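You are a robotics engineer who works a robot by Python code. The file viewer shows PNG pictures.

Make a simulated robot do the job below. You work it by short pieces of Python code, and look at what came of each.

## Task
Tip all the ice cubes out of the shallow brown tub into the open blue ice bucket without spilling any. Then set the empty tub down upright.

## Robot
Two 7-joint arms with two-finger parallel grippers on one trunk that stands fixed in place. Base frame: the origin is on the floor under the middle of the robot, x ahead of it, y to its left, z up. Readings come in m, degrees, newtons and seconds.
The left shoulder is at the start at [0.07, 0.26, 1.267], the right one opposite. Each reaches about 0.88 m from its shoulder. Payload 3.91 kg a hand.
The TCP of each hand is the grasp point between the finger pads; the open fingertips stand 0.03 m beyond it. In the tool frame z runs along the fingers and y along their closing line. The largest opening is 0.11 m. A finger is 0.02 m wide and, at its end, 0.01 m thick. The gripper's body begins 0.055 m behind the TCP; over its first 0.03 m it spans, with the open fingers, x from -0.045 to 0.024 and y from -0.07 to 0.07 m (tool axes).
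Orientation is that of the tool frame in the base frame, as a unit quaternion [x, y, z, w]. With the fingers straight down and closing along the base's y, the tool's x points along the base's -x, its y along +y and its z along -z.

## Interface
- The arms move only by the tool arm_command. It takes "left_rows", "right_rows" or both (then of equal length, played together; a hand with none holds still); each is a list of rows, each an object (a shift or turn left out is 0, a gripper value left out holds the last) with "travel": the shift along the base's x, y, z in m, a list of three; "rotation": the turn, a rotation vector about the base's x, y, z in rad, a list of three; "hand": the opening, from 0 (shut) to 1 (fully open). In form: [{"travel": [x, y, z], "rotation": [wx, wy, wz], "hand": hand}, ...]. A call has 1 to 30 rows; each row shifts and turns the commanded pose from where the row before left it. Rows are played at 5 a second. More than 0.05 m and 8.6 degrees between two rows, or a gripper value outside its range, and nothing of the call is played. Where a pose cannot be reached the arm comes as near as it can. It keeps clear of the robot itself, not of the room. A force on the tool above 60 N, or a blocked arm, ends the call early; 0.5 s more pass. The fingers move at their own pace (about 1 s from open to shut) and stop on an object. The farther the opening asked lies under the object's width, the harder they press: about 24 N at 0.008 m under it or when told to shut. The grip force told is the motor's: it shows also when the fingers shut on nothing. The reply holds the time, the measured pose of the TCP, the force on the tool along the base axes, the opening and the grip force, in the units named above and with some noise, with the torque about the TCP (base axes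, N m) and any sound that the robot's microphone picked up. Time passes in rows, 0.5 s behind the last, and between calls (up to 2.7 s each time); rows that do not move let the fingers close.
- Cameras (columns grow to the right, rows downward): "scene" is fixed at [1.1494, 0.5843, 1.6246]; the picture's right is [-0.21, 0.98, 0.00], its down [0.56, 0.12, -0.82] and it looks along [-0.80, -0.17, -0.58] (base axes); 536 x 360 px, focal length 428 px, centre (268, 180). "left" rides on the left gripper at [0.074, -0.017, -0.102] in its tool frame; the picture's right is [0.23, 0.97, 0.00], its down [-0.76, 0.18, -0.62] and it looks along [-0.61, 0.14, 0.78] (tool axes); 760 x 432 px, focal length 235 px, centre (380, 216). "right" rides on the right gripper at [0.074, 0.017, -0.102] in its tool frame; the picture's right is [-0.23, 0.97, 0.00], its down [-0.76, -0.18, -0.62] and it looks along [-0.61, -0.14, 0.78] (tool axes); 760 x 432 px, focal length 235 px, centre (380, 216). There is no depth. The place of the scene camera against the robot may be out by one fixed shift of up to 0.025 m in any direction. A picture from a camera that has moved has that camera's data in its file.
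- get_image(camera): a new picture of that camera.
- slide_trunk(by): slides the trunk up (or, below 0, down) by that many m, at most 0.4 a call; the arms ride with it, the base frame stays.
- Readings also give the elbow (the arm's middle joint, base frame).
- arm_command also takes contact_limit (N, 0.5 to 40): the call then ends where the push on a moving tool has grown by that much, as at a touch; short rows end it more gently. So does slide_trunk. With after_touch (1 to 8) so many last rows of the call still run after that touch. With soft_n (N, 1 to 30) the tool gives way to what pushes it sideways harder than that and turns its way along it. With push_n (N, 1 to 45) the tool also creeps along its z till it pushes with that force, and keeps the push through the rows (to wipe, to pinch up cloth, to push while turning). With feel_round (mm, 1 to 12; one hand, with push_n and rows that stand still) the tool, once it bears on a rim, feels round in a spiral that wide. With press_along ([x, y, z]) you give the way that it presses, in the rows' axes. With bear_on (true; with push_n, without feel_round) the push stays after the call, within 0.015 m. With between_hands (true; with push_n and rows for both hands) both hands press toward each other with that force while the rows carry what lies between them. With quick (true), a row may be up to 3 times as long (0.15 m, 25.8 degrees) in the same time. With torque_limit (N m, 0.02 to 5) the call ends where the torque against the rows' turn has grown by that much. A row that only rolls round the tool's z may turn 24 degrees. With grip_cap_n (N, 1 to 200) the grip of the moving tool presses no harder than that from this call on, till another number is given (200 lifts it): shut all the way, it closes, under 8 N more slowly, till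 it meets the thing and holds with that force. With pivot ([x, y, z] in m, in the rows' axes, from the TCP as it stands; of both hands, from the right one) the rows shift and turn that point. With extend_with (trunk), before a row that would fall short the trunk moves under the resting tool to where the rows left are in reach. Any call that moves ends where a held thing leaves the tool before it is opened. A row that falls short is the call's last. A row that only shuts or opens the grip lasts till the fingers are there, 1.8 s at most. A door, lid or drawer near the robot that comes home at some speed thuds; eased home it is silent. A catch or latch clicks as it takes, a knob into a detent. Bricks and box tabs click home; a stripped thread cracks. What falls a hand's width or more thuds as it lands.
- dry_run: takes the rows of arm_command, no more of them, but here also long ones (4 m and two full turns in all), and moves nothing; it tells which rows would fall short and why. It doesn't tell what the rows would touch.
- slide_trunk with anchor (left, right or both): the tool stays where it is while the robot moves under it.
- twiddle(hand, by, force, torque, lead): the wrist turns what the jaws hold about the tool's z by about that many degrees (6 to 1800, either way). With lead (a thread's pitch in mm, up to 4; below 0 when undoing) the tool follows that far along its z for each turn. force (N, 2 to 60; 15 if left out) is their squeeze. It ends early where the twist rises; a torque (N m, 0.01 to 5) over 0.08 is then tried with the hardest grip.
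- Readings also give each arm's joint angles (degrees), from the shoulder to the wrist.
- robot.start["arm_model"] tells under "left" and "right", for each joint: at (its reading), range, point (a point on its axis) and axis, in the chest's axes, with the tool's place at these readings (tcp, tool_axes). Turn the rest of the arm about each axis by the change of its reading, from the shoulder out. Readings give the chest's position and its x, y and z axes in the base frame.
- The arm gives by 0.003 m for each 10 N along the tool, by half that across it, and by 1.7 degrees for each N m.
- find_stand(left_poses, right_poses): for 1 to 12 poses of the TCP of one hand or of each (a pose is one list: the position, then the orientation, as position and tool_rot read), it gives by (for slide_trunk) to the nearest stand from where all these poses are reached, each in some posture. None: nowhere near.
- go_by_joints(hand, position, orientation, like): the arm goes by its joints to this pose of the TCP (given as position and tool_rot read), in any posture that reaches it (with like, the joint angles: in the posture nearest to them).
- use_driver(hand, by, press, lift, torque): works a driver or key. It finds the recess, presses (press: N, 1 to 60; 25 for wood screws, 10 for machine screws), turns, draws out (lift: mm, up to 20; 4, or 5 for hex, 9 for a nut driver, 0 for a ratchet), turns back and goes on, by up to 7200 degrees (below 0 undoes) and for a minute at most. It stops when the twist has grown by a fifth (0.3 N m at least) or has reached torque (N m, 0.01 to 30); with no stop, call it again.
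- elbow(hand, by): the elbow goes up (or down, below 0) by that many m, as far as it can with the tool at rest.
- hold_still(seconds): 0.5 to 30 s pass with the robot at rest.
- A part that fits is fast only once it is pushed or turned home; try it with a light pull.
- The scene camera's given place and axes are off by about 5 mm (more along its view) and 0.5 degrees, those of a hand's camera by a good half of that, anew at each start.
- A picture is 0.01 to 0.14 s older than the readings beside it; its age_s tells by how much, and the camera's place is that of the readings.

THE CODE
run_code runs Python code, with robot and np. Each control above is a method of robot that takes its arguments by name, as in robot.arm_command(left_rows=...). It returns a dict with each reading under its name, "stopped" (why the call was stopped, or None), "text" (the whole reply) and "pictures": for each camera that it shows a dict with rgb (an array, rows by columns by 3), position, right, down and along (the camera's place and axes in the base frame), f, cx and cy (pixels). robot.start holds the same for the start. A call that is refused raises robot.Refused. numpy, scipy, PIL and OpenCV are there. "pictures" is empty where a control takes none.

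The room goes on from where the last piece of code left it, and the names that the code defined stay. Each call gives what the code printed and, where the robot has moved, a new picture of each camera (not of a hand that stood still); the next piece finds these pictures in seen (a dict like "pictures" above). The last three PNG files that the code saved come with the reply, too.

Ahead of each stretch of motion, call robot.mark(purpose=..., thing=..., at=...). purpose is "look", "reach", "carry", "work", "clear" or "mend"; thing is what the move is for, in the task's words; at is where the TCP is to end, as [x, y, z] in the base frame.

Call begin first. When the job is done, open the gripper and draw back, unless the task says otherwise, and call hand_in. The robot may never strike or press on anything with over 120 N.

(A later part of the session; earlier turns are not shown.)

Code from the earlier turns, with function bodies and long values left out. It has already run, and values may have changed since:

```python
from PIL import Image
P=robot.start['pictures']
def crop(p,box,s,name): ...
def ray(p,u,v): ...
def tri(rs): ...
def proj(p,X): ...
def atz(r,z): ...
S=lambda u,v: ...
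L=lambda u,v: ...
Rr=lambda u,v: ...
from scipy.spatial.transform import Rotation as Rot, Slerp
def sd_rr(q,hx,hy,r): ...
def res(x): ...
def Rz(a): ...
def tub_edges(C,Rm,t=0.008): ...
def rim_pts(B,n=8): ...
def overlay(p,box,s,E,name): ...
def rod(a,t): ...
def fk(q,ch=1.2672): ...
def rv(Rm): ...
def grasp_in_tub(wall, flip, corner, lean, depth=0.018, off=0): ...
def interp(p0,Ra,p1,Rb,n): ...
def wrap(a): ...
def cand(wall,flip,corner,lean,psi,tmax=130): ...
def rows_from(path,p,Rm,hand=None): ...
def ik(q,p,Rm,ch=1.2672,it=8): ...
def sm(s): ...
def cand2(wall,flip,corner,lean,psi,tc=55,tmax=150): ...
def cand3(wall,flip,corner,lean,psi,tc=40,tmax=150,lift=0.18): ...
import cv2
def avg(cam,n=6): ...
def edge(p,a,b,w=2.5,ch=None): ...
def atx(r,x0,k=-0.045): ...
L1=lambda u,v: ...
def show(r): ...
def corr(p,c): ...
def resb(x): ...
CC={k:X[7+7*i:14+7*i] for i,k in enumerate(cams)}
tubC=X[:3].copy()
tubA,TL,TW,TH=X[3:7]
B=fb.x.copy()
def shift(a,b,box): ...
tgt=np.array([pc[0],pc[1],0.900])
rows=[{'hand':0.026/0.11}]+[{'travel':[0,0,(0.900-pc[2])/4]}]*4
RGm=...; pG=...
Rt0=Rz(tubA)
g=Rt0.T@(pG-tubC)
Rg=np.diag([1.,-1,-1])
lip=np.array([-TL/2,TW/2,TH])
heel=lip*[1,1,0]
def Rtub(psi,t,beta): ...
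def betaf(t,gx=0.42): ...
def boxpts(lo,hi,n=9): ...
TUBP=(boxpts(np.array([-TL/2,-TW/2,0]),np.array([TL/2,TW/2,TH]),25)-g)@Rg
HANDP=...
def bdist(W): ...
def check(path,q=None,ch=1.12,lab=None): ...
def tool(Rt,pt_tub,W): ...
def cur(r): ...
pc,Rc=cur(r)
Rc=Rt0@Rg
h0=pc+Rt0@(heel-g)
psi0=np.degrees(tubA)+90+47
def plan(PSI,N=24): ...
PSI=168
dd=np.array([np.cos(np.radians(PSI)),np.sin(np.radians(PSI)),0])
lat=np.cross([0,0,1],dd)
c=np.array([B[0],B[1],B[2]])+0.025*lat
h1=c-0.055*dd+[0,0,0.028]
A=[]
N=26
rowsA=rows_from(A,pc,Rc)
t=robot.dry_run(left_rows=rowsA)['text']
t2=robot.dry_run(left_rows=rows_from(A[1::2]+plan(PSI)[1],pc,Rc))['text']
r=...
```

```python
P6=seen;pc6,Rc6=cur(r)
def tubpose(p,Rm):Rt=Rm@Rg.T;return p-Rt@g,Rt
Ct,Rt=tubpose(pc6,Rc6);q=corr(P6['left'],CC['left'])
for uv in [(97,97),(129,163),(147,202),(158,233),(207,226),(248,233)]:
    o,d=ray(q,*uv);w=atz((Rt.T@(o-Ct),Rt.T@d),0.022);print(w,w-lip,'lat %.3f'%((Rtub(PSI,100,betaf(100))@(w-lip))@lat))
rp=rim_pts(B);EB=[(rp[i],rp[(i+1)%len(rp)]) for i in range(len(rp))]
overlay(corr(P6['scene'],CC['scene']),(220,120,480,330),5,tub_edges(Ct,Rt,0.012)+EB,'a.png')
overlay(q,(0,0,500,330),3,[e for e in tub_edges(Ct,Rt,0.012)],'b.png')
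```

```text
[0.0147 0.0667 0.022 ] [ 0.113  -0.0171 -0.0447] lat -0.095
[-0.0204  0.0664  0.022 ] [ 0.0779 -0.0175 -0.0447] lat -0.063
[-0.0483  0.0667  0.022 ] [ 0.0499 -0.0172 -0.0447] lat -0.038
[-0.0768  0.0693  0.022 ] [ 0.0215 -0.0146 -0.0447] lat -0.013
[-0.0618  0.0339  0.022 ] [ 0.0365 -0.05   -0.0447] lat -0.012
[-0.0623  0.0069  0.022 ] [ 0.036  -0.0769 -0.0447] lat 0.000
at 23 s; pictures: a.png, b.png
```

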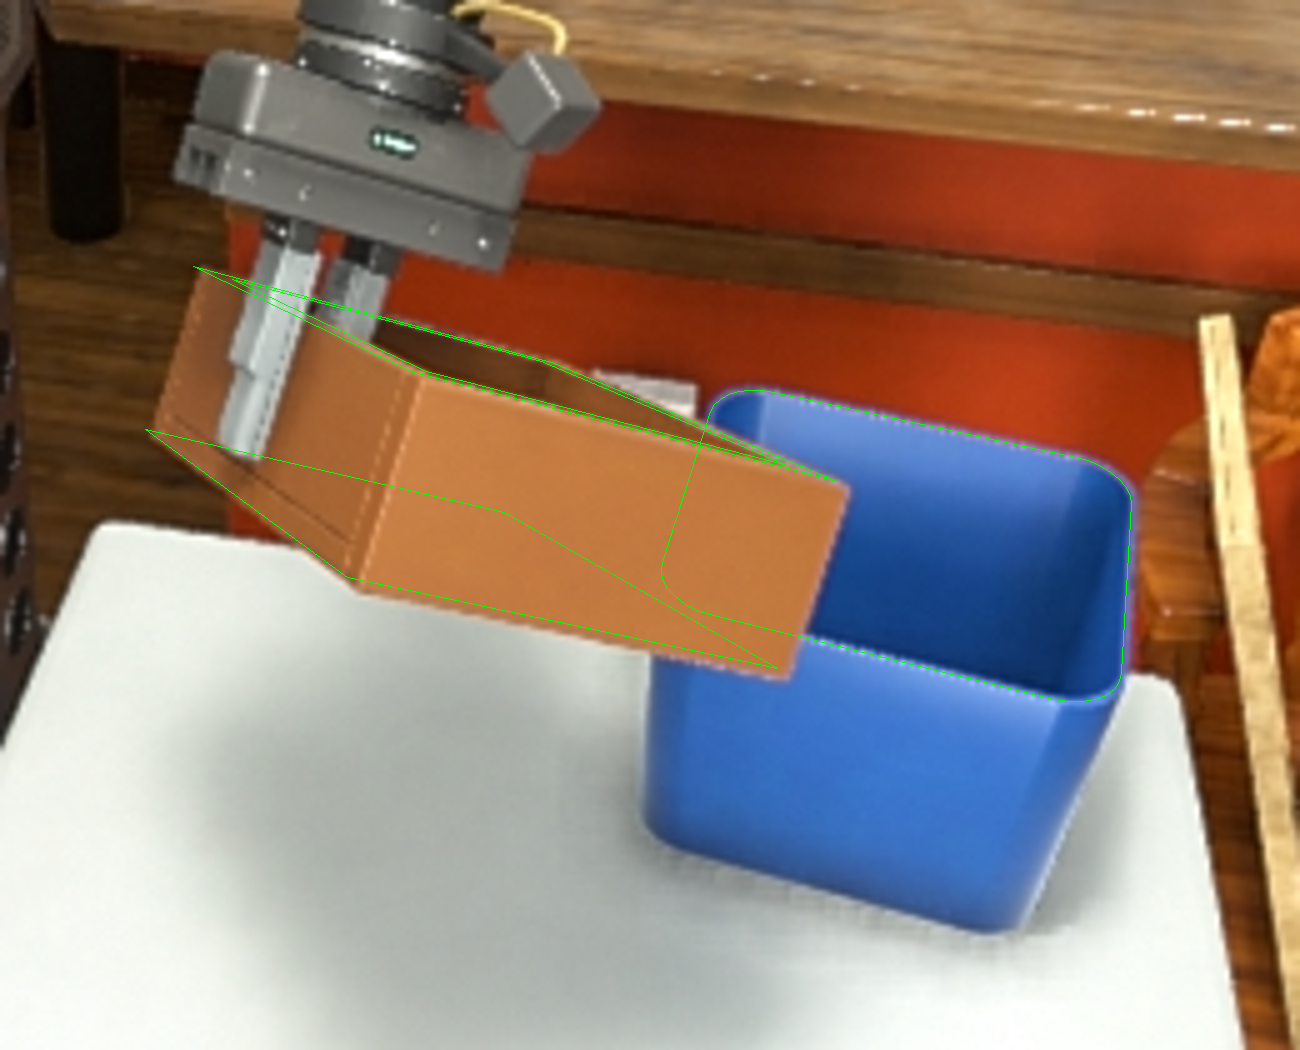

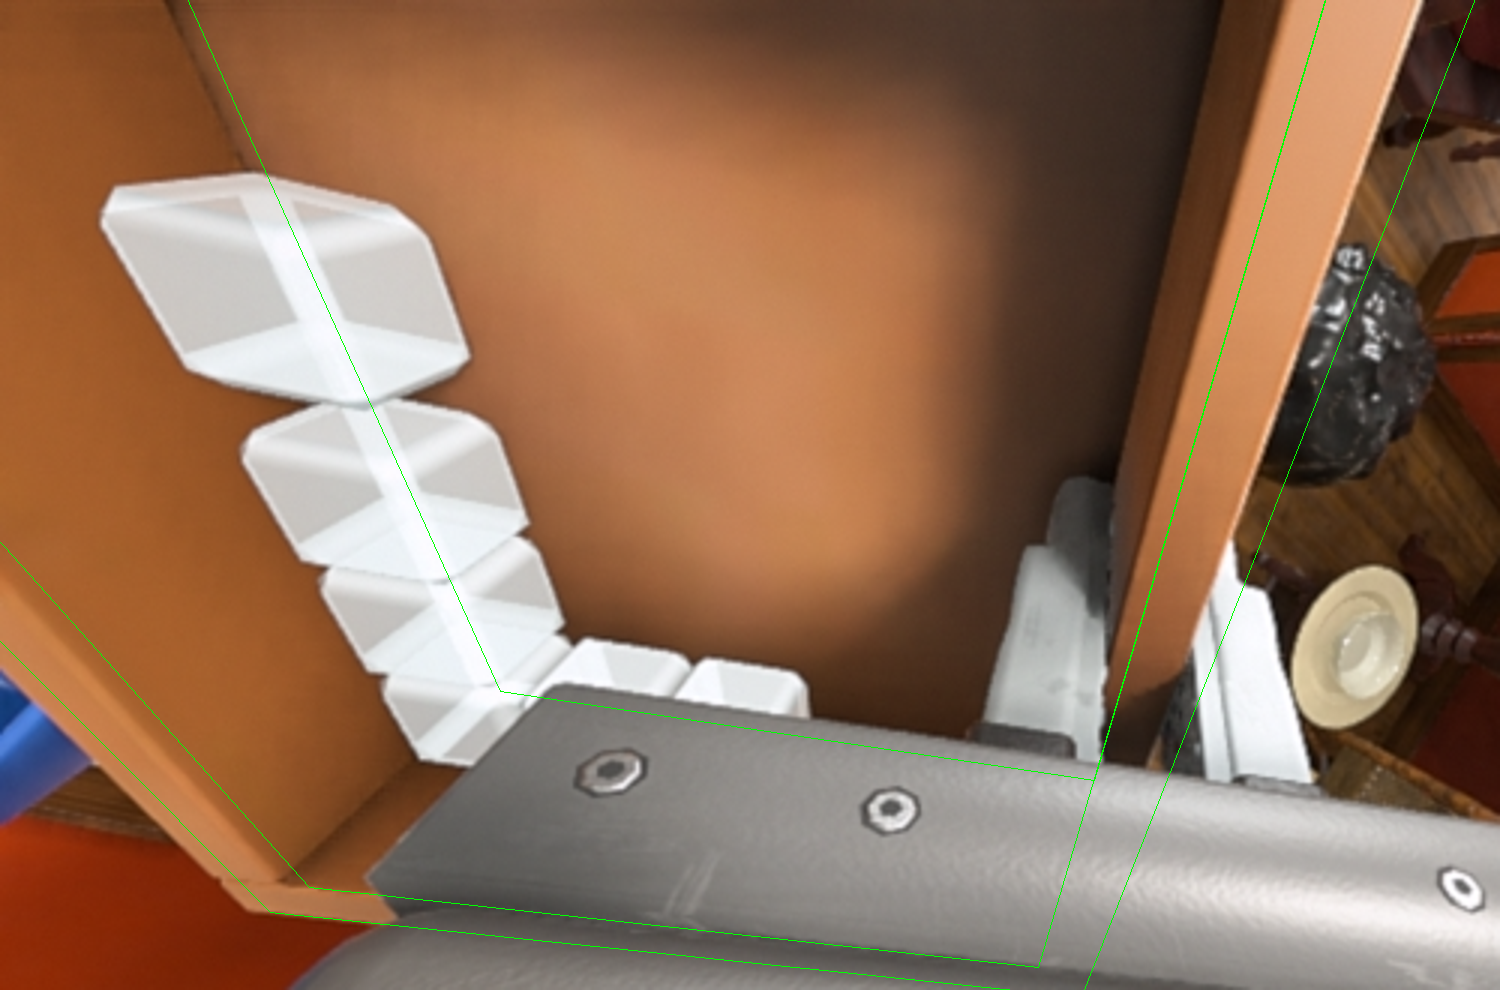

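```python
c=np.array([B[0],B[1],B[2]])+0.038*lat
h1n=c-0.075*dd+[0,0,0.028]
A2=[(p+(h1n-h1)*sm((i+1)/12),Rm) for i,(p,Rm) in enumerate(A[14:])]
def pour(t):
    Rt=Rtub(PSI,t,betaf(t));h2=c-(0.026+TH)*dd+[0,0,0.02]
    if t<=90:return tool(Rt,heel,h1n+(h2-h1n)*(t-45)/45)
    return tool(Rt,lip,c-0.026*dd+[0,0,0.02-0.012*sm((t-90)/20)])
B1=[pour(t) for t in (48,52,56,60,64,68,71,74,77,80)]
Brest=[pour(t) for t in (90,100,110,120,130,140)]
t=robot.dry_run(left_rows=rows_from(A2+B1+Brest,*A[13]))['text'];print(t)
check(A2+B1+Brest,np.radians(r['left_joint angles']))
if t.startswith('every'):
    robot.mark(purpose='carry',thing='shallow brown tub',at=B1[-1][0].tolist())
    r=robot.arm_command(left_rows=rows_from(A2+B1,*A[13]));show(r);print(B1[-1][0],np.degrees(rv(cur(r)[1]@B1[-1][1].T)))
```

```text
every row is in reach
0 tilt 36 [0.557 0.49  1.177] tub 0.054 hand 0.181 low 1.031 e 0.000 [-26 121  49  90 -69  23 -26] el [0.18 0.57 1.3 ]
1 tilt 38 [0.555 0.51  1.183] tub 0.045 hand 0.177 low 1.033 e 0.000 [-24 120  46  88 -67  23 -26] el [0.17 0.58 1.3 ]
2 tilt 39 [0.555 0.529 1.186] tub 0.036 hand 0.173 low 1.033 e 0.000 [-22 119  43  86 -66  24 -28] el [0.17 0.58 1.3 ]
3 tilt 40 [0.555 0.546 1.188] tub 0.029 hand 0.170 low 1.033 e 0.000 [-20 119  40  84 -65  25 -29] el [0.16 0.58 1.3 ]
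4 tilt 41 [0.556 0.561 1.19 ] tub 0.026 hand 0.168 low 1.033 e 0.000 [-20 119  38  82 -64  26 -30] el [0.16 0.58 1.3 ]
5 tilt 42 [0.557 0.575 1.191] tub 0.027 hand 0.168 low 1.033 e 0.000 [-19 119  36  80 -63  27 -31] el [0.16 0.58 1.3 ]
6 tilt 42 [0.558 0.587 1.192] tub 0.028 hand 0.168 low 1.033 e 0.000 [-19 119  34  78 -62  28 -32] el [0.16 0.58 1.3 ]
7 tilt 43 [0.559 0.598 1.193] tub 0.028 hand 0.168 low 1.033 e 0.000 [-19 119  33  76 -61  29 -33] el [0.16 0.58 1.3 ]
8 tilt 43 [0.559 0.607 1.194] tub 0.028 hand 0.168 low 1.033 e 0.000 [-18 119  32  74 -60  30 -33] el [0.16 0.58 1.3 ]
9 tilt 44 [0.559 0.615 1.196] tub 0.028 hand 0.168 low 1.033 e 0.000 [-18 119  31  73 -59  31 -33] el [0.16 0.58 1.3 ]
10 tilt 44 [0.559 0.62  1.197] tub 0.027 hand 0.168 low 1.033 e 0.000 [-18 119  30  72 -58  31 -33] el [0.16 0.58 1.3 ]
11 tilt 45 [0.558 0.622 1.198] tub 0.027 hand 0.168 low 1.033 e 0.000 [-17 119  29  72 -58  31 -33] el [0.15 0.58 1.3 ]
12 tilt 48 [0.552 0.629 1.203] tub 0.027 hand 0.168 low 1.033 e 0.000 [-15 116  29  74 -57  30 -32] el [0.14 0.59 1.29]
13 tilt 52 [0.543 0.638 1.208] tub 0.025 hand 0.168 low 1.032 e 0.000 [-11 113  29  75 -57  28 -31] el [0.13 0.6  1.27]
14 tilt 56 [0.534 0.645 1.213] tub 0.024 hand 0.167 low 1.031 e 0.000 [ -6 109  29  77 -57  26 -31] el [0.11 0.61 1.25]
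15 tilt 60 [0.524 0.652 1.216] tub 0.024 hand 0.165 low 1.030 e 0.000 [ -1 105  29  79 -58  24 -32] el [0.1  0.62 1.23]
16 tilt 64 [0.513 0.658 1.219] tub 0.023 hand 0.164 low 1.030 e 0.000 [  4 100  28  80 -60  21 -33] el [0.09 0.63 1.2 ]
17 tilt 68 [0.502 0.663 1.22 ] tub 0.022 hand 0.162 low 1.029 e 0.000 [ 11  95  29  81 -63  18 -35] el [0.09 0.64 1.17]
18 tilt 71 [0.494 0.667 1.221] tub 0.021 hand 0.161 low 1.028 e 0.000 [ 16  91  30  82 -67  15 -37] el [0.09 0.64 1.15]
19 tilt 74 [0.485 0.67  1.221] tub 0.021 hand 0.158 low 1.028 e 0.000 [ 19  86  35  82 -72  12 -40] el [0.1  0.64 1.12]
20 tilt 77 [0.477 0.673 1.22 ] tub 0.021 hand 0.155 low 1.027 e 0.000 [ 17  82  41  83 -74  10 -41] el [0.1  0.64 1.1 ]
21 tilt 80 [0.468 0.676 1.219] tub 0.020 hand 0.149 low 1.027 e 0.000 [ 14  79  49  85 -75   9 -42] el [0.1  0.64 1.08]
22 tilt 90 [0.44  0.684 1.213] tub 0.018 hand 0.119 low 1.025 e 0.000 [  8  70  63  89 -75   9 -45] el [0.1  0.63 1.02]
23 tilt 100 [0.407 0.689 1.208] tub 0.022 hand 0.094 low 1.019 e 0.000 [  3  63  72  93 -71  13 -48] el [0.09 0.61 0.97]
24 tilt 110 [0.375 0.692 1.197] tub 0.025 hand 0.070 low 1.013 e 0.000 [  1  55  78  96 -66  18 -51] el [0.08 0.59 0.93]
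25 tilt 120 [0.342 0.691 1.187] tub 0.034 hand 0.053 low 1.013 e 0.000 [  1  48  82  99 -62  23 -55] el [0.08 0.56 0.89]
26 tilt 130 [0.311 0.684 1.171] tub 0.041 hand 0.038 low 1.013 e 0.000 [  3  41  84 102 -58  29 -59] el [0.08 0.53 0.85]
27 tilt 140 [0.283 0.67  1.15 ] tub 0.039 hand 0.024 low 1.013 e 0.000 [  5  32  86 105 -55  35 -66] el [0.1  0.49 0.82]
stopped None
t 29.0
left_position [0.4704, 0.6773, 1.2203]
left_tool_rot [0.684, 0.343, 0.504, 0.401]
left_wrist_force [0.5, -0.1, -6.2]
left_ft_torque [-0.17, 0.07, 0.01]
left_grip_width 0.0117
left_grasp_force 24.3
left_joint angles [-1.0, 81.2, 57.8, 85.8, -69.3, 11.7, -39.9]
left_elbow [0.0887, 0.636, 1.0864]
chest position [0.001, 0.0008, 1.1194]
[0.4683 0.6762 1.2194] [-0.3625 -0.1026  0.1833]
at 29 s; pictures: scene, left
```

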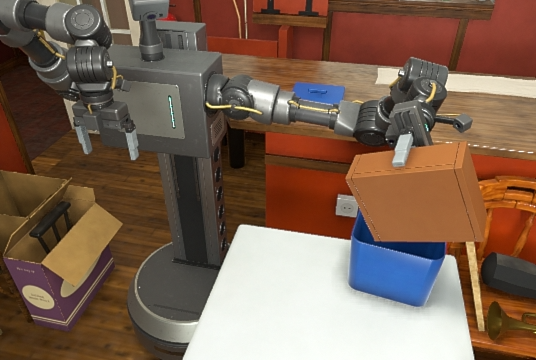

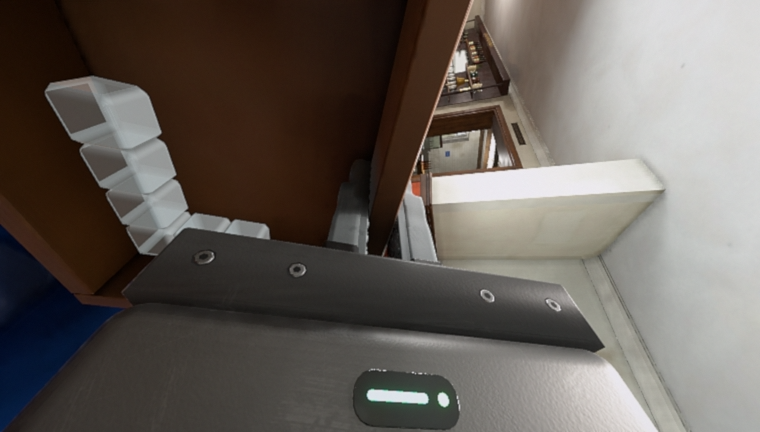

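```python
P7=seen;Ct,Rt=tubpose(*cur(r))
for x in (0,0.025,0.10,0.115):
    w=Ct+Rt@(lip+[x,-0.012 if x else 0,0]);print(x,Rz(B[3]).T@(w-B[:3]))
overlay(corr(P7['scene'],CC['scene']),(300,50,520,330),4,tub_edges(Ct,Rt,0.012)+EB,'a.png')
q=corr(P7['left'],CC['left'])
overlay(q,(0,100,300,432),3,[e for e in EB if min((e[0]-q['position'])@q['along'],(e[1]-q['position'])@q['along'])>0.02],'b.png')
```

```text
0 [ 0.0228 -0.0395  0.0342]
0.025 [ 0.0276 -0.0221  0.0553]
0.1 [0.0376 0.0454 0.0863]
0.115 [0.0396 0.0589 0.0926]
at 29 s; pictures: a.png, b.png
```

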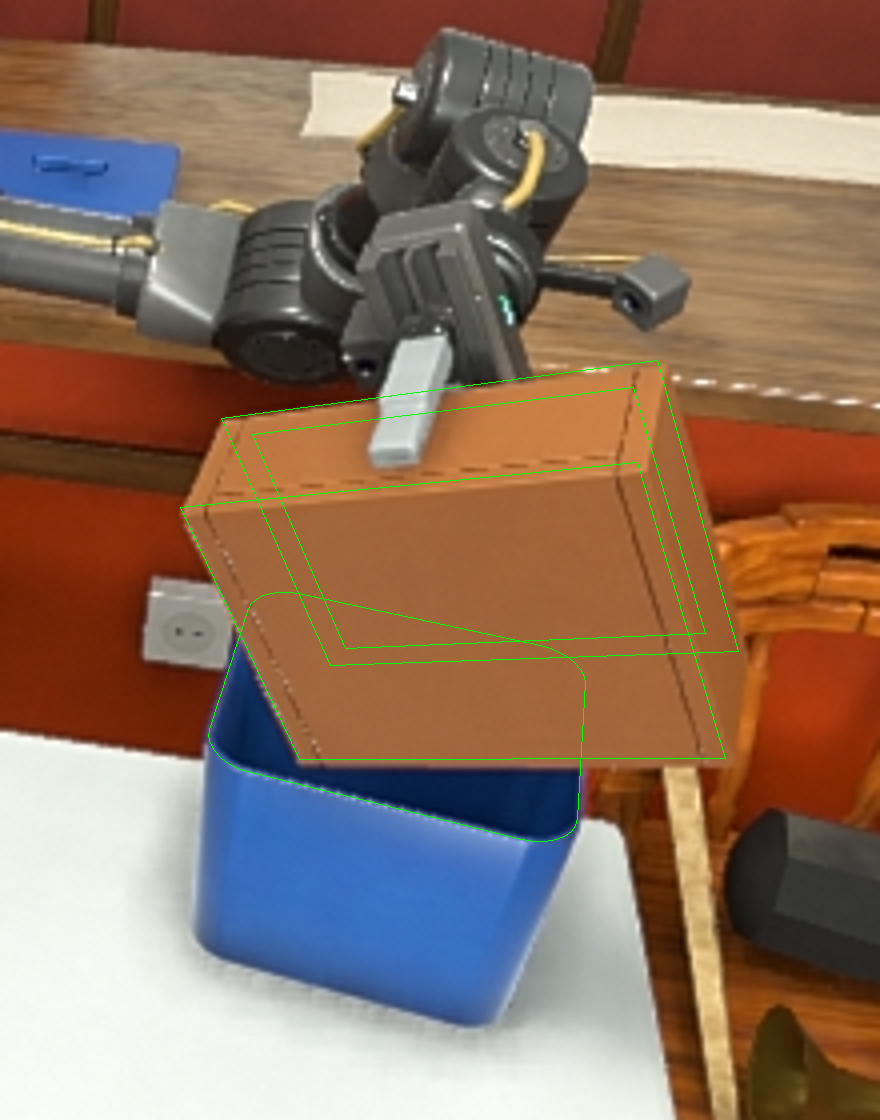

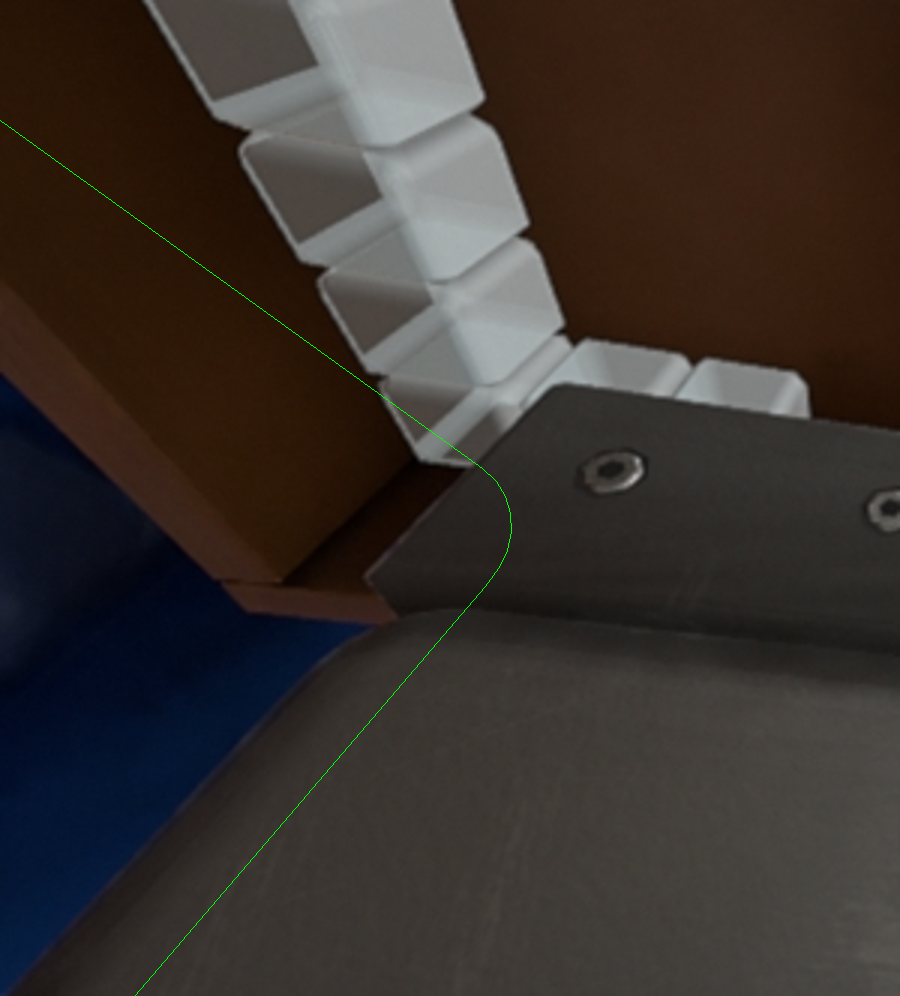

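```python
def pour2(t):
    p,Rm=pour(t);return p+0.006*lat*sm((t-80)/12),Rm
B2=[pour2(t) for t in np.arange(82,120.1,2)]
rows=rows_from(B2,*B1[-1])+[{},{}]
t=robot.dry_run(left_rows=rows)['text'];print(t);check(B2[::3])
if t.startswith('every'):
    robot.mark(purpose='work',thing='ice cubes',at=B2[-1][0].tolist())
    r=robot.arm_command(left_rows=rows);show(r);print(B2[-1][0],np.degrees(rv(cur(r)[1]@B2[-1][1].T)))
```

```text
every row is in reach
0 tilt 82 [0.463 0.678 1.218] tub 0.020 hand 0.143 low 1.026 
1 tilt 88 [0.445 0.678 1.214] tub 0.019 hand 0.125 low 1.025 
2 tilt 94 [0.426 0.68  1.212] tub 0.021 hand 0.110 low 1.024 
3 tilt 100 [0.406 0.683 1.208] tub 0.022 hand 0.094 low 1.019 
4 tilt 106 [0.386 0.685 1.201] tub 0.023 hand 0.079 low 1.014 
5 tilt 112 [0.367 0.686 1.196] tub 0.027 hand 0.067 low 1.013 
6 tilt 118 [0.347 0.685 1.19 ] tub 0.033 hand 0.057 low 1.013 
stopped None
t 33.7
left_position [0.3411, 0.6856, 1.1888]
left_tool_rot [0.454, 0.21, 0.696, 0.516]
left_wrist_force [-0.1, -0.3, -4.4]
left_ft_torque [-0.13, 0.28, 0.02]
left_grip_width 0.0117
left_grasp_force 23.6
left_joint angles [3.1, 47.5, 82.4, 100.6, -64.2, 21.7, -53.9]
left_elbow [0.0896, 0.5587, 0.8889]
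chest position [0.0017, 0.0009, 1.1204]
heard thud, thud, thud
[0.3409 0.6849 1.1871] [-0.2045  0.0421  0.1501]
at 34 s; pictures: scene, left
```

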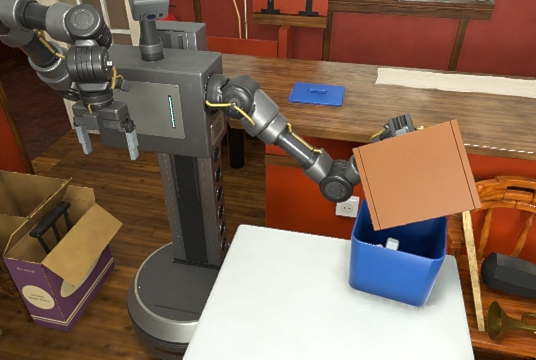

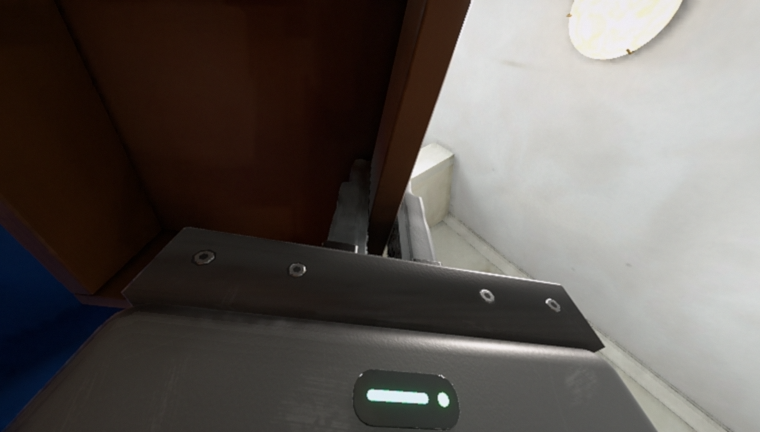

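```python
P8=seen;s8=avg('scene',3);crop(s8,(180,180,536,360),4,'a.png')
l8=avg('left',3);Image.fromarray((255*(l8['rgb']/255)**0.45).astype(np.uint8)).save('b.png')
mask=np.zeros((432,760),np.uint8);cv2.fillPoly(mask,[np.array([(0,225),(82,304),(118,310),(90,332),(5,428),(0,428)])],1)
FL=np.array([[x,y,0] for x in np.linspace(-0.058,0.058,9) for y in np.linspace(-0.07,0.07,9)])@Rz(B[3]).T+[B[0],B[1],0.875]
def vis(p,Rm):
    o=p+Rm@[0.074,-0.017,-0.102];cam=dict(position=o,right=Rm@[0.23,0.97,0],down=Rm@[-0.76,0.18,-0.62],along=Rm@[-0.61,0.14,0.78],f=235,cx=380,cy=216)
    uv=proj(cam,FL).round().astype(int);ok=(uv[:,0]>=0)&(uv[:,0]<760)&(uv[:,1]>=0)&(uv[:,1]<432)
    ok[ok]=mask[uv[ok,1],uv[ok,0]]>0
    W=o+(FL-o)*((B[2]-o[2])/(0.875-o[2]));ok&=sd_rr((W[:,:2]-B[:2])@Rz(B[3])[:2,:2],*B[4:7])<-0.003
    return ok.mean()
for t in (95,85,75,65,55,45):
    p,Rm=pour2(t)
    print(t,[[round(float(vis(p-a*dd+b*lat+[0,0,0.01],Rm)),2) for a in (0,0.03,0.06,0.09,0.12)] for b in (0,0.04)])
```

```text
95 [[0.0, 0.0, 0.0, 0.0, 0.0], [0.0, 0.0, 0.0, 0.0, 0.0]]
85 [[0.04, 0.0, 0.0, 0.0, 0.0], [0.0, 0.0, 0.0, 0.0, 0.0]]
75 [[0.06, 0.04, 0.0, 0.0, 0.0], [0.01, 0.0, 0.0, 0.0, 0.0]]
65 [[0.1, 0.09, 0.05, 0.0, 0.0], [0.02, 0.01, 0.0, 0.0, 0.0]]
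55 [[0.11, 0.12, 0.11, 0.02, 0.0], [0.02, 0.02, 0.02, 0.0, 0.0]]
45 [[0.02, 0.12, 0.16, 0.16, 0.04], [0.01, 0.06, 0.07, 0.04, 0.0]]
at 34 s; pictures: a.png, b.png
```

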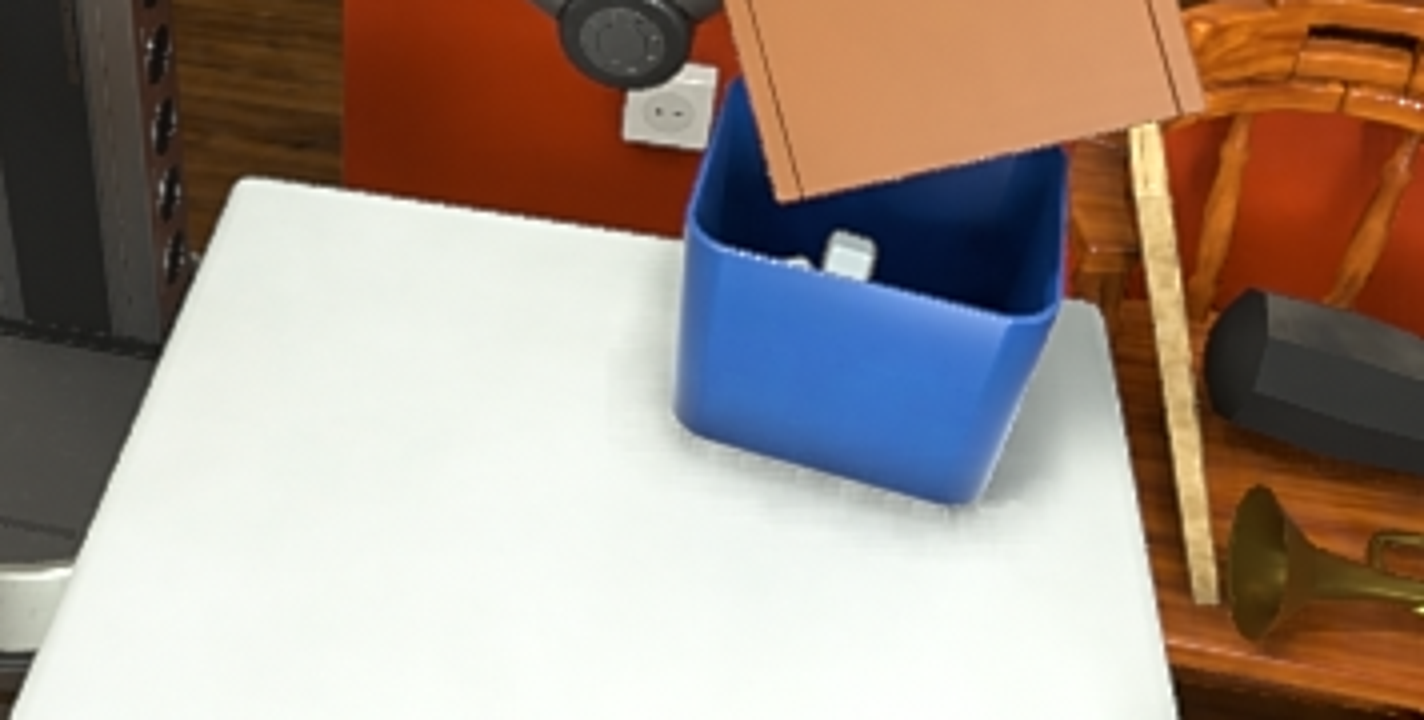

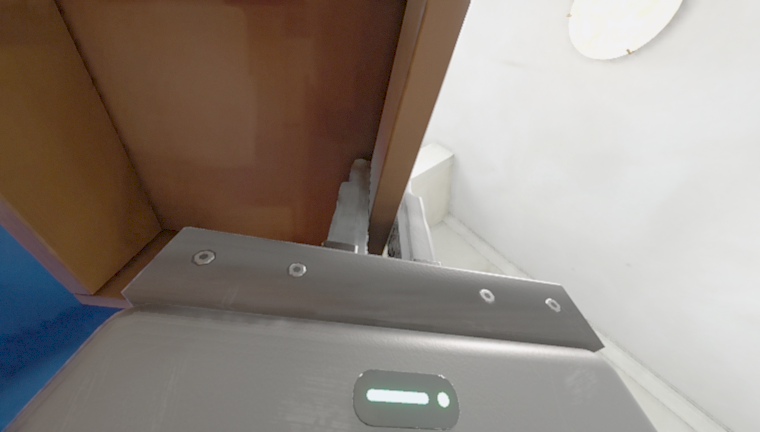

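```python
pE,RE=B2[-1];Ct,Rt=tubpose(pE,RE);hA=Ct+Rt@heel
pSet=np.array([0.592,0.370,pG[2]]);hB=pSet+Rt0@(heel-g)+[0,0,0.014]
Rb=[];N=30
for s in np.linspace(0,1,N+1)[1:]:
    t=120*(1-(0.65*sm(s/0.97)+0.35*min(s/0.97,1)))
    h=hA+(hB-hA)*np.array([sm((s-0.15)/0.7)]*2+[sm((s-0.53)/0.47)])
    Rb.append(tool(Rtub(PSI+(psi0-PSI)*sm((s-0.3)/0.65),t,betaf(t)),heel,h))
rows=rows_from(Rb,pE,RE)
print(max(np.linalg.norm(x['travel']) for x in rows),np.degrees(max(np.linalg.norm(x['rotation']) for x in rows)),np.degrees(rv(Rb[-1][1]@RGm.T)))
t=robot.dry_run(left_rows=rows)['text'];print(t)
check(Rb,np.radians(r['left_joint angles']))
md=min(bdist(p+TUBP@Rm.T) for p,Rm in Rb)
if t.startswith('every') and md>0.025:
    robot.mark(purpose='carry',thing='empty tub',at=pSet.tolist())
    r=robot.arm_command(left_rows=rows);show(r);print(Rb[-1][0],np.degrees(rv(cur(r)[1]@Rb[-1][1].T)))
```

```text
0.0359319990162766 6.713546339776597 [ 0.      0.     -0.1508]
every row is in reach
0 tilt 118 [0.345 0.686 1.191] tub 0.035 hand 0.058 low 1.015 e 0.000 [  1  49  82 100 -63  22 -53] el [0.08 0.57 0.89]
1 tilt 116 [0.351 0.686 1.196] tub 0.035 hand 0.065 low 1.017 e 0.000 [ -1  51  81 100 -61  21 -51] el [0.07 0.57 0.91]
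2 tilt 113 [0.359 0.687 1.201] tub 0.036 hand 0.073 low 1.020 e 0.000 [ -4  53  80 100 -61  21 -49] el [0.06 0.58 0.92]
3 tilt 110 [0.368 0.687 1.207] tub 0.037 hand 0.081 low 1.023 e 0.000 [ -6  56  80  99 -60  20 -47] el [0.06 0.59 0.94]
4 tilt 107 [0.378 0.686 1.213] tub 0.038 hand 0.092 low 1.027 e 0.000 [ -8  59  79  98 -61  19 -45] el [0.05 0.6  0.95]
5 tilt 103 [0.39  0.684 1.22 ] tub 0.038 hand 0.103 low 1.032 e 0.000 [-10  63  79  97 -61  17 -43] el [0.05 0.61 0.98]
6 tilt 99 [0.402 0.678 1.225] tub 0.039 hand 0.115 low 1.037 e 0.000 [-12  66  78  97 -61  16 -40] el [0.05 0.62 1.  ]
7 tilt 94 [0.416 0.67  1.23 ] tub 0.039 hand 0.128 low 1.042 e 0.000 [-15  70  78  97 -62  14 -37] el [0.05 0.63 1.02]
8 tilt 89 [0.43  0.66  1.234] tub 0.039 hand 0.142 low 1.046 e 0.000 [-17  74  77  97 -64  13 -35] el [0.05 0.63 1.05]
9 tilt 84 [0.445 0.648 1.238] tub 0.039 hand 0.153 low 1.046 e 0.000 [-19  78  77  96 -65  12 -32] el [0.06 0.64 1.07]
10 tilt 79 [0.46  0.634 1.239] tub 0.040 hand 0.159 low 1.046 e 0.000 [-20  83  76  96 -67  11 -30] el [0.07 0.64 1.1 ]
11 tilt 74 [0.476 0.619 1.239] tub 0.041 hand 0.164 low 1.046 e 0.000 [-22  87  74  95 -69  11 -28] el [0.08 0.64 1.13]
12 tilt 68 [0.492 0.601 1.238] tub 0.044 hand 0.170 low 1.046 e 0.000 [-23  92  72  94 -70  11 -26] el [0.1  0.64 1.16]
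13 tilt 63 [0.507 0.581 1.235] tub 0.050 hand 0.175 low 1.046 e 0.000 [-23  97  69  93 -71  12 -24] el [0.11 0.63 1.19]
14 tilt 58 [0.521 0.559 1.23 ] tub 0.056 hand 0.181 low 1.046 e 0.000 [-23 102  65  92 -72  14 -23] el [0.12 0.62 1.22]
15 tilt 52 [0.534 0.536 1.223] tub 0.062 hand 0.187 low 1.046 e 0.000 [-23 108  60  92 -71  16 -22] el [0.14 0.61 1.24]
16 tilt 47 [0.545 0.51  1.211] tub 0.068 hand 0.190 low 1.043 e 0.000 [-24 113  56  92 -70  18 -21] el [0.16 0.6  1.27]
17 tilt 41 [0.553 0.484 1.193] tub 0.072 hand 0.191 low 1.036 e 0.000 [-25 118  52  93 -68  20 -21] el [0.17 0.58 1.29]
18 tilt 36 [0.559 0.457 1.17 ] tub 0.076 hand 0.190 low 1.024 e 0.000 [-27 122  49  95 -66  22 -20] el [0.19 0.57 1.31]
19 tilt 31 [0.563 0.434 1.143] tub 0.080 hand 0.188 low 1.010 e 0.000 [-30 126  47  97 -64  23 -20] el [0.21 0.55 1.32]
20 tilt 26 [0.568 0.415 1.114] tub 0.084 hand 0.186 low 0.993 e 0.000 [-33 129  45  97 -62  24 -20] el [0.23 0.54 1.32]
21 tilt 22 [0.573 0.401 1.084] tub 0.088 hand 0.184 low 0.975 e 0.000 [-37 133  44  97 -61  24 -19] el [0.25 0.52 1.32]
22 tilt 18 [0.577 0.391 1.053] tub 0.092 hand 0.183 low 0.956 e 0.000 [-41 136  43  96 -60  25 -19] el [0.27 0.51 1.32]
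23 tilt 14 [0.581 0.383 1.023] tub 0.096 hand 0.184 low 0.937 e 0.000 [-45 138  43  94 -59  25 -19] el [0.3  0.5  1.31]
24 tilt 10 [0.584 0.377 0.994] tub 0.101 hand 0.186 low 0.918 e 0.000 [-49 141  42  93 -59  25 -20] el [0.32 0.48 1.3 ]
25 tilt 7 [0.587 0.374 0.968] tub 0.104 hand 0.188 low 0.902 e 0.000 [-53 143  42  90 -59  26 -21] el [0.33 0.47 1.29]
26 tilt 4 [0.589 0.372 0.946] tub 0.107 hand 0.191 low 0.888 e 0.000 [-56 145  42  88 -59  26 -21] el [0.35 0.46 1.28]
27 tilt 2 [0.591 0.371 0.927] tub 0.109 hand 0.194 low 0.876 e 0.000 [-59 146  42  86 -60  27 -22] el [0.36 0.45 1.27]
28 tilt 0 [0.592 0.37  0.915] tub 0.110 hand 0.197 low 0.869 e 0.000 [-62 147  44  83 -63  26 -24] el [0.37 0.45 1.26]
29 tilt 0 [0.592 0.37  0.912] tub 0.111 hand 0.198 low 0.867 e 0.000 [-62 147  44  83 -63  26 -24] el [0.37 0.45 1.25]
stopped None
t 40.8
left_position [0.5919, 0.3701, 0.9114]
left_tool_rot [0.987, 0.162, 0.003, 0.003]
left_wrist_force [-0.3, 0.5, -5.0]
left_ft_torque [-0.37, -0.12, 0.0]
left_grip_width 0.0117
left_grasp_force 24.3
left_joint angles [-62.4, 146.4, 44.9, 83.7, -63.0, 25.5, -24.0]
left_elbow [0.3683, 0.4499, 1.253]
chest position [-0.0001, 0.0003, 1.1197]
[0.592  0.37   0.9115] [-0.2832 -0.3951 -0.0941]
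at 41 s; pictures: scene, left
```

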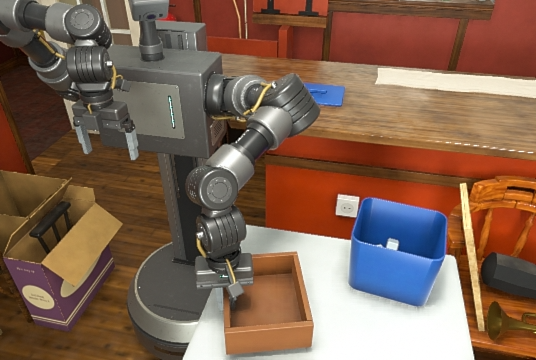

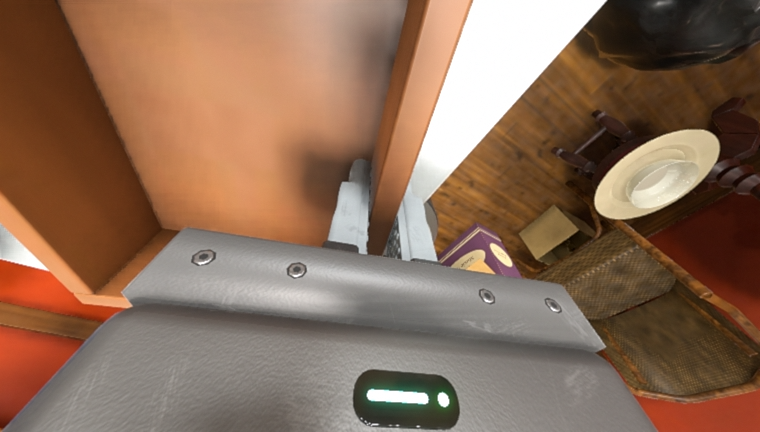

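```python
robot.mark(purpose='carry',thing='empty tub',at=pSet.tolist())
r=robot.arm_command(left_rows=[{'travel':[0,0,-d]} for d in (0.005,0.004,0.003,0.002,0.001)]+[{},{}],contact_limit=7);show(r)
```

```text
stopped None
t 43.0
left_position [0.5901, 0.3713, 0.8964]
left_tool_rot [0.987, 0.162, 0.002, 0.0]
left_wrist_force [-1.2, -1.3, -1.5]
left_ft_torque [0.19, -0.1, 0.16]
left_grip_width 0.0117
left_grasp_force 23.9
left_joint angles [-63.9, 146.6, 44.5, 83.7, -62.0, 24.5, -23.5]
left_elbow [0.3748, 0.4506, 1.2439]
chest position [-0.0004, 0.0004, 1.1197]
at 43 s; pictures: scene, left
```

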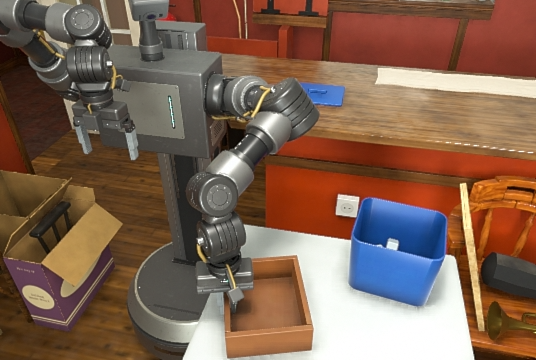

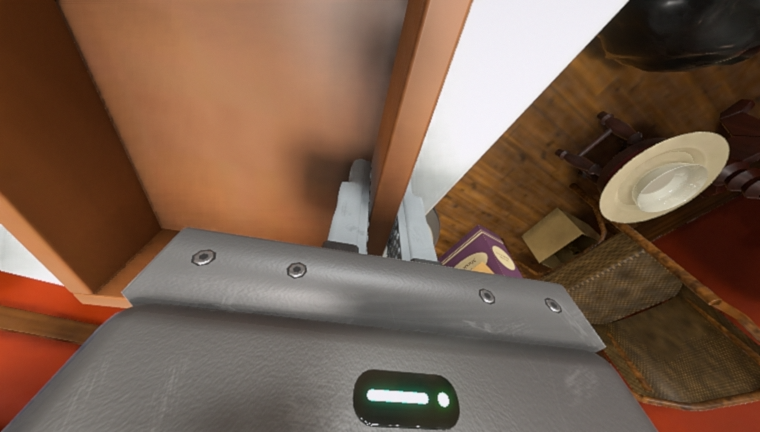

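```python
mask=np.zeros((432,760),np.uint8);cv2.fillPoly(mask,[np.array([(0,0),(759,0),(759,300),(600,300),(470,175),(450,255),(260,230),(290,135),(250,140),(100,265),(100,310),(0,420)])],1)
FL=np.array([[x,y,0] for x in np.linspace(-0.062,0.04,9) for y in np.linspace(-0.072,0.072,9)])@Rz(B[3]).T+[B[0],B[1],0.875]
pc,Rc=cur(r);qn=np.radians(r['left_joint angles']);o=[]
for x in (0.36,0.40,0.44,0.48):
  for y in (0.48,0.52,0.56,0.6):
    for z in (1.12,1.16,1.2):
      for yaw in (0,-25):
        p=np.array([x,y,z]);Rm=Rz(np.radians(yaw))@Rc;q=qn
        for a in interp(pc,Rc,p,Rm,6):q,e,ps=ik(q,*a,1.12)
        if e<0.002:o.append((round(vis(p,Rm),2),x,y,z,yaw,np.degrees(q).round()))
for a in sorted(o,key=lambda a:-a[0])[:40]:print(*a)
```

```text
1.0 0.36 0.6 1.2 -25 [ -6. 147. -10.  83. -78.  58. -98.]
1.0 0.4 0.56 1.2 -25 [-11. 147.   1.  83. -81.  57. -92.]
1.0 0.4 0.6 1.12 -25 [-12. 138.  -2.  88. -72.  47. -85.]
1.0 0.4 0.6 1.16 -25 [-12. 143.  -4.  83. -74.  54. -91.]
1.0 0.4 0.6 1.2 -25 [ -15.  147.   -5.   74.  -82.   60. -102.]
1.0 0.44 0.6 1.12 0 [-20. 140.   2.  80. -72.  50. -63.]
1.0 0.44 0.6 1.16 0 [-21. 145.  -2.  74. -74.  57. -68.]
0.99 0.36 0.6 1.16 -25 [ -4. 142.  -8.  90. -74.  52. -90.]
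0.98 0.36 0.6 1.12 -25 [ -3. 137.  -7.  96. -72.  45. -85.]
0.96 0.44 0.56 1.12 0 [-18. 139.   8.  88. -73.  47. -54.]
0.96 0.44 0.56 1.16 0 [-18. 145.   5.  82. -75.  54. -60.]
0.95 0.44 0.6 1.16 -25 [-21. 145.  -2.  74. -74.  58. -93.]
0.93 0.4 0.6 1.16 0 [-12. 143.  -4.  83. -74.  54. -66.]
0.93 0.4 0.6 1.2 0 [-15. 147.  -5.  74. -82.  59. -77.]
0.91 0.4 0.6 1.12 0 [-12. 138.  -1.  88. -73.  47. -61.]
0.91 0.44 0.56 1.16 -25 [-18. 145.   4.  82. -75.  54. -85.]
0.89 0.4 0.52 1.2 -25 [ -9. 147.   6.  90. -79.  56. -82.]
0.89 0.4 0.56 1.16 -25 [-10. 143.   1.  91. -75.  51. -83.]
0.89 0.44 0.6 1.12 -25 [-20. 140.   2.  80. -72.  50. -87.]
0.88 0.36 0.56 1.2 -25 [ -3. 147.  -4.  92. -77.  57. -89.]
0.88 0.4 0.56 1.12 -25 [-10. 137.   3.  96. -73.  45. -77.]
0.88 0.48 0.6 1.16 0 [-32. 147.   4.  58. -84.  60. -80.]
0.86 0.36 0.56 1.16 -25 [ -2. 142.  -2.  98. -75.  50. -81.]
0.86 0.48 0.56 1.16 0 [-27. 147.   8.  71. -79.  56. -66.]
0.85 0.36 0.56 1.12 -25 [ -2. 136.  -1. 103. -73.  44. -76.]
0.84 0.48 0.6 1.12 0 [-29. 143.   4.  70. -72.  54. -66.]
0.83 0.4 0.56 1.2 0 [-11. 147.   1.  83. -81.  57. -67.]
0.81 0.4 0.56 1.16 0 [-10. 143.   2.  91. -75.  51. -58.]
0.81 0.48 0.56 1.12 0 [-26. 143.  10.  78. -73.  50. -58.]
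0.79 0.4 0.56 1.12 0 [-10. 137.   4.  96. -73.  45. -52.]
0.79 0.48 0.52 1.16 0 [-24. 147.  13.  79. -77.  54. -56.]
0.78 0.4 0.48 1.2 -25 [ -8. 147.  12.  96. -78.  55. -73.]
0.78 0.4 0.52 1.12 -25 [ -9. 137.   9. 103. -73.  44. -69.]
0.78 0.4 0.52 1.16 -25 [ -8. 142.   7.  97. -75.  50. -74.]
0.77 0.44 0.52 1.16 0 [-16. 144.  11.  89. -75.  51. -52.]
0.77 0.48 0.6 1.16 -25 [ -32.  147.    4.   58.  -84.   60. -105.]
0.75 0.36 0.52 1.2 -25 [ -1. 146.   2.  98. -77.  56. -80.]
0.75 0.44 0.48 1.2 -25 [-16. 147.  18.  87. -84.  54. -78.]
0.75 0.44 0.52 1.12 0 [-17. 139.  13.  94. -73.  45. -46.]
0.74 0.36 0.52 1.16 -25 [ -1. 141.   4. 105. -75.  49. -73.]
at 43 s; pictures: none, as the robot has not moved
```

```python
end=np.array([0.44,0.55,1.16]);N=14
path=[(pc+(end-pc)*np.array([sm((s-0.33)/0.67)]*2+[sm(s/0.9)]),Rc) for s in np.linspace(0,1,N+1)[1:]]
rows=[{'hand':0.36}]+rows_from(path,pc,Rc,[0.36+0.64*sm((i-3)/8) for i in range(N)])
print(max(np.linalg.norm(x['travel']) for x in rows[1:]),[p.round(3) for p,_ in path[3:6]])
t=robot.dry_run(left_rows=rows)['text'];print(t)
if t.startswith('every'):
    robot.mark(purpose='clear',thing='empty tub',at=end.tolist())
    r=robot.arm_command(left_rows=rows);show(r)
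    l9=avg('left',3);crop(l9,(0,0,320,300),4,'a.png')
    s9=avg('scene',3);print('bucket shift px',shift(P['scene'],s9,(345,270,440,312)))
```

```text
0.04534671618088776 [array([0.59 , 0.371, 0.959]), array([0.589, 0.372, 0.988]), array([0.581, 0.382, 1.019])]
every row is in reach
stopped None
t 47.4
left_position [0.4434, 0.5509, 1.1606]
left_tool_rot [0.987, 0.162, 0.003, 0.0]
left_wrist_force [-0.3, -1.2, -0.1]
left_ft_torque [0.01, 0.03, 0.0]
left_grip_width 0.1102
left_grasp_force 0.0
left_joint angles [-17.1, 145.1, 5.0, 84.2, -73.2, 53.5, -56.9]
left_elbow [0.1941, 0.4754, 1.4092]
chest position [-0.0006, 0.0003, 1.1195]
bucket shift px [-0.036  -0.3966]
at 47 s; pictures: scene, left, a.png
```

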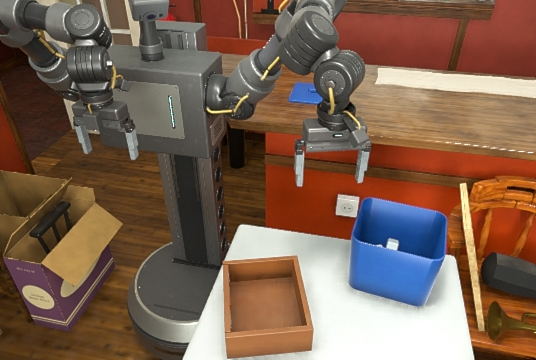

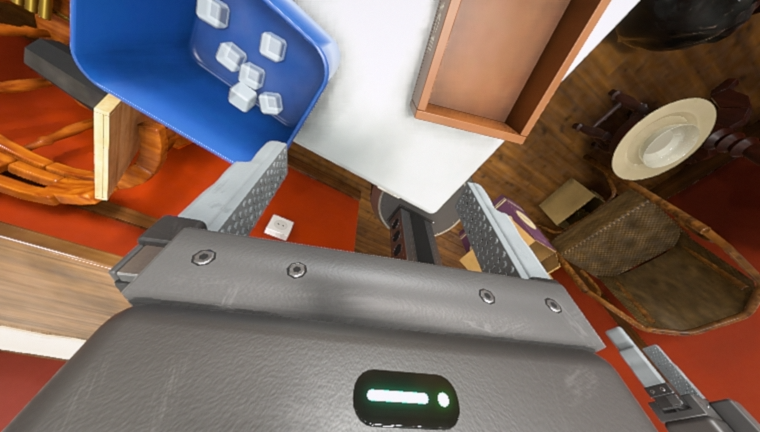

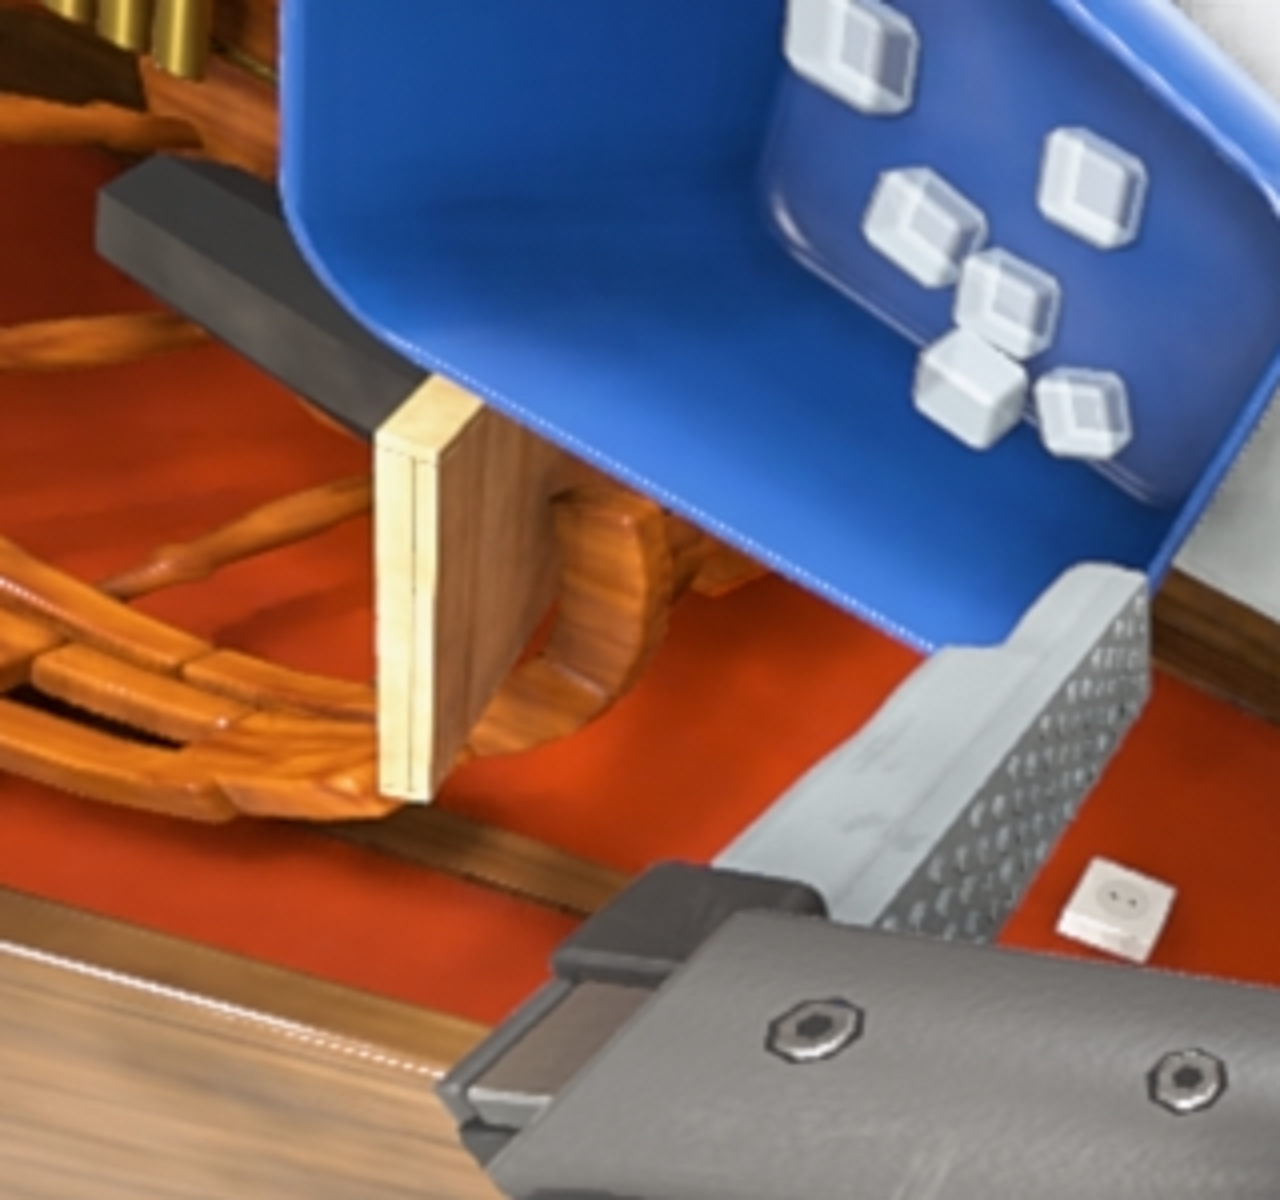

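Request:
hand_in()

```text
Handed in.
```

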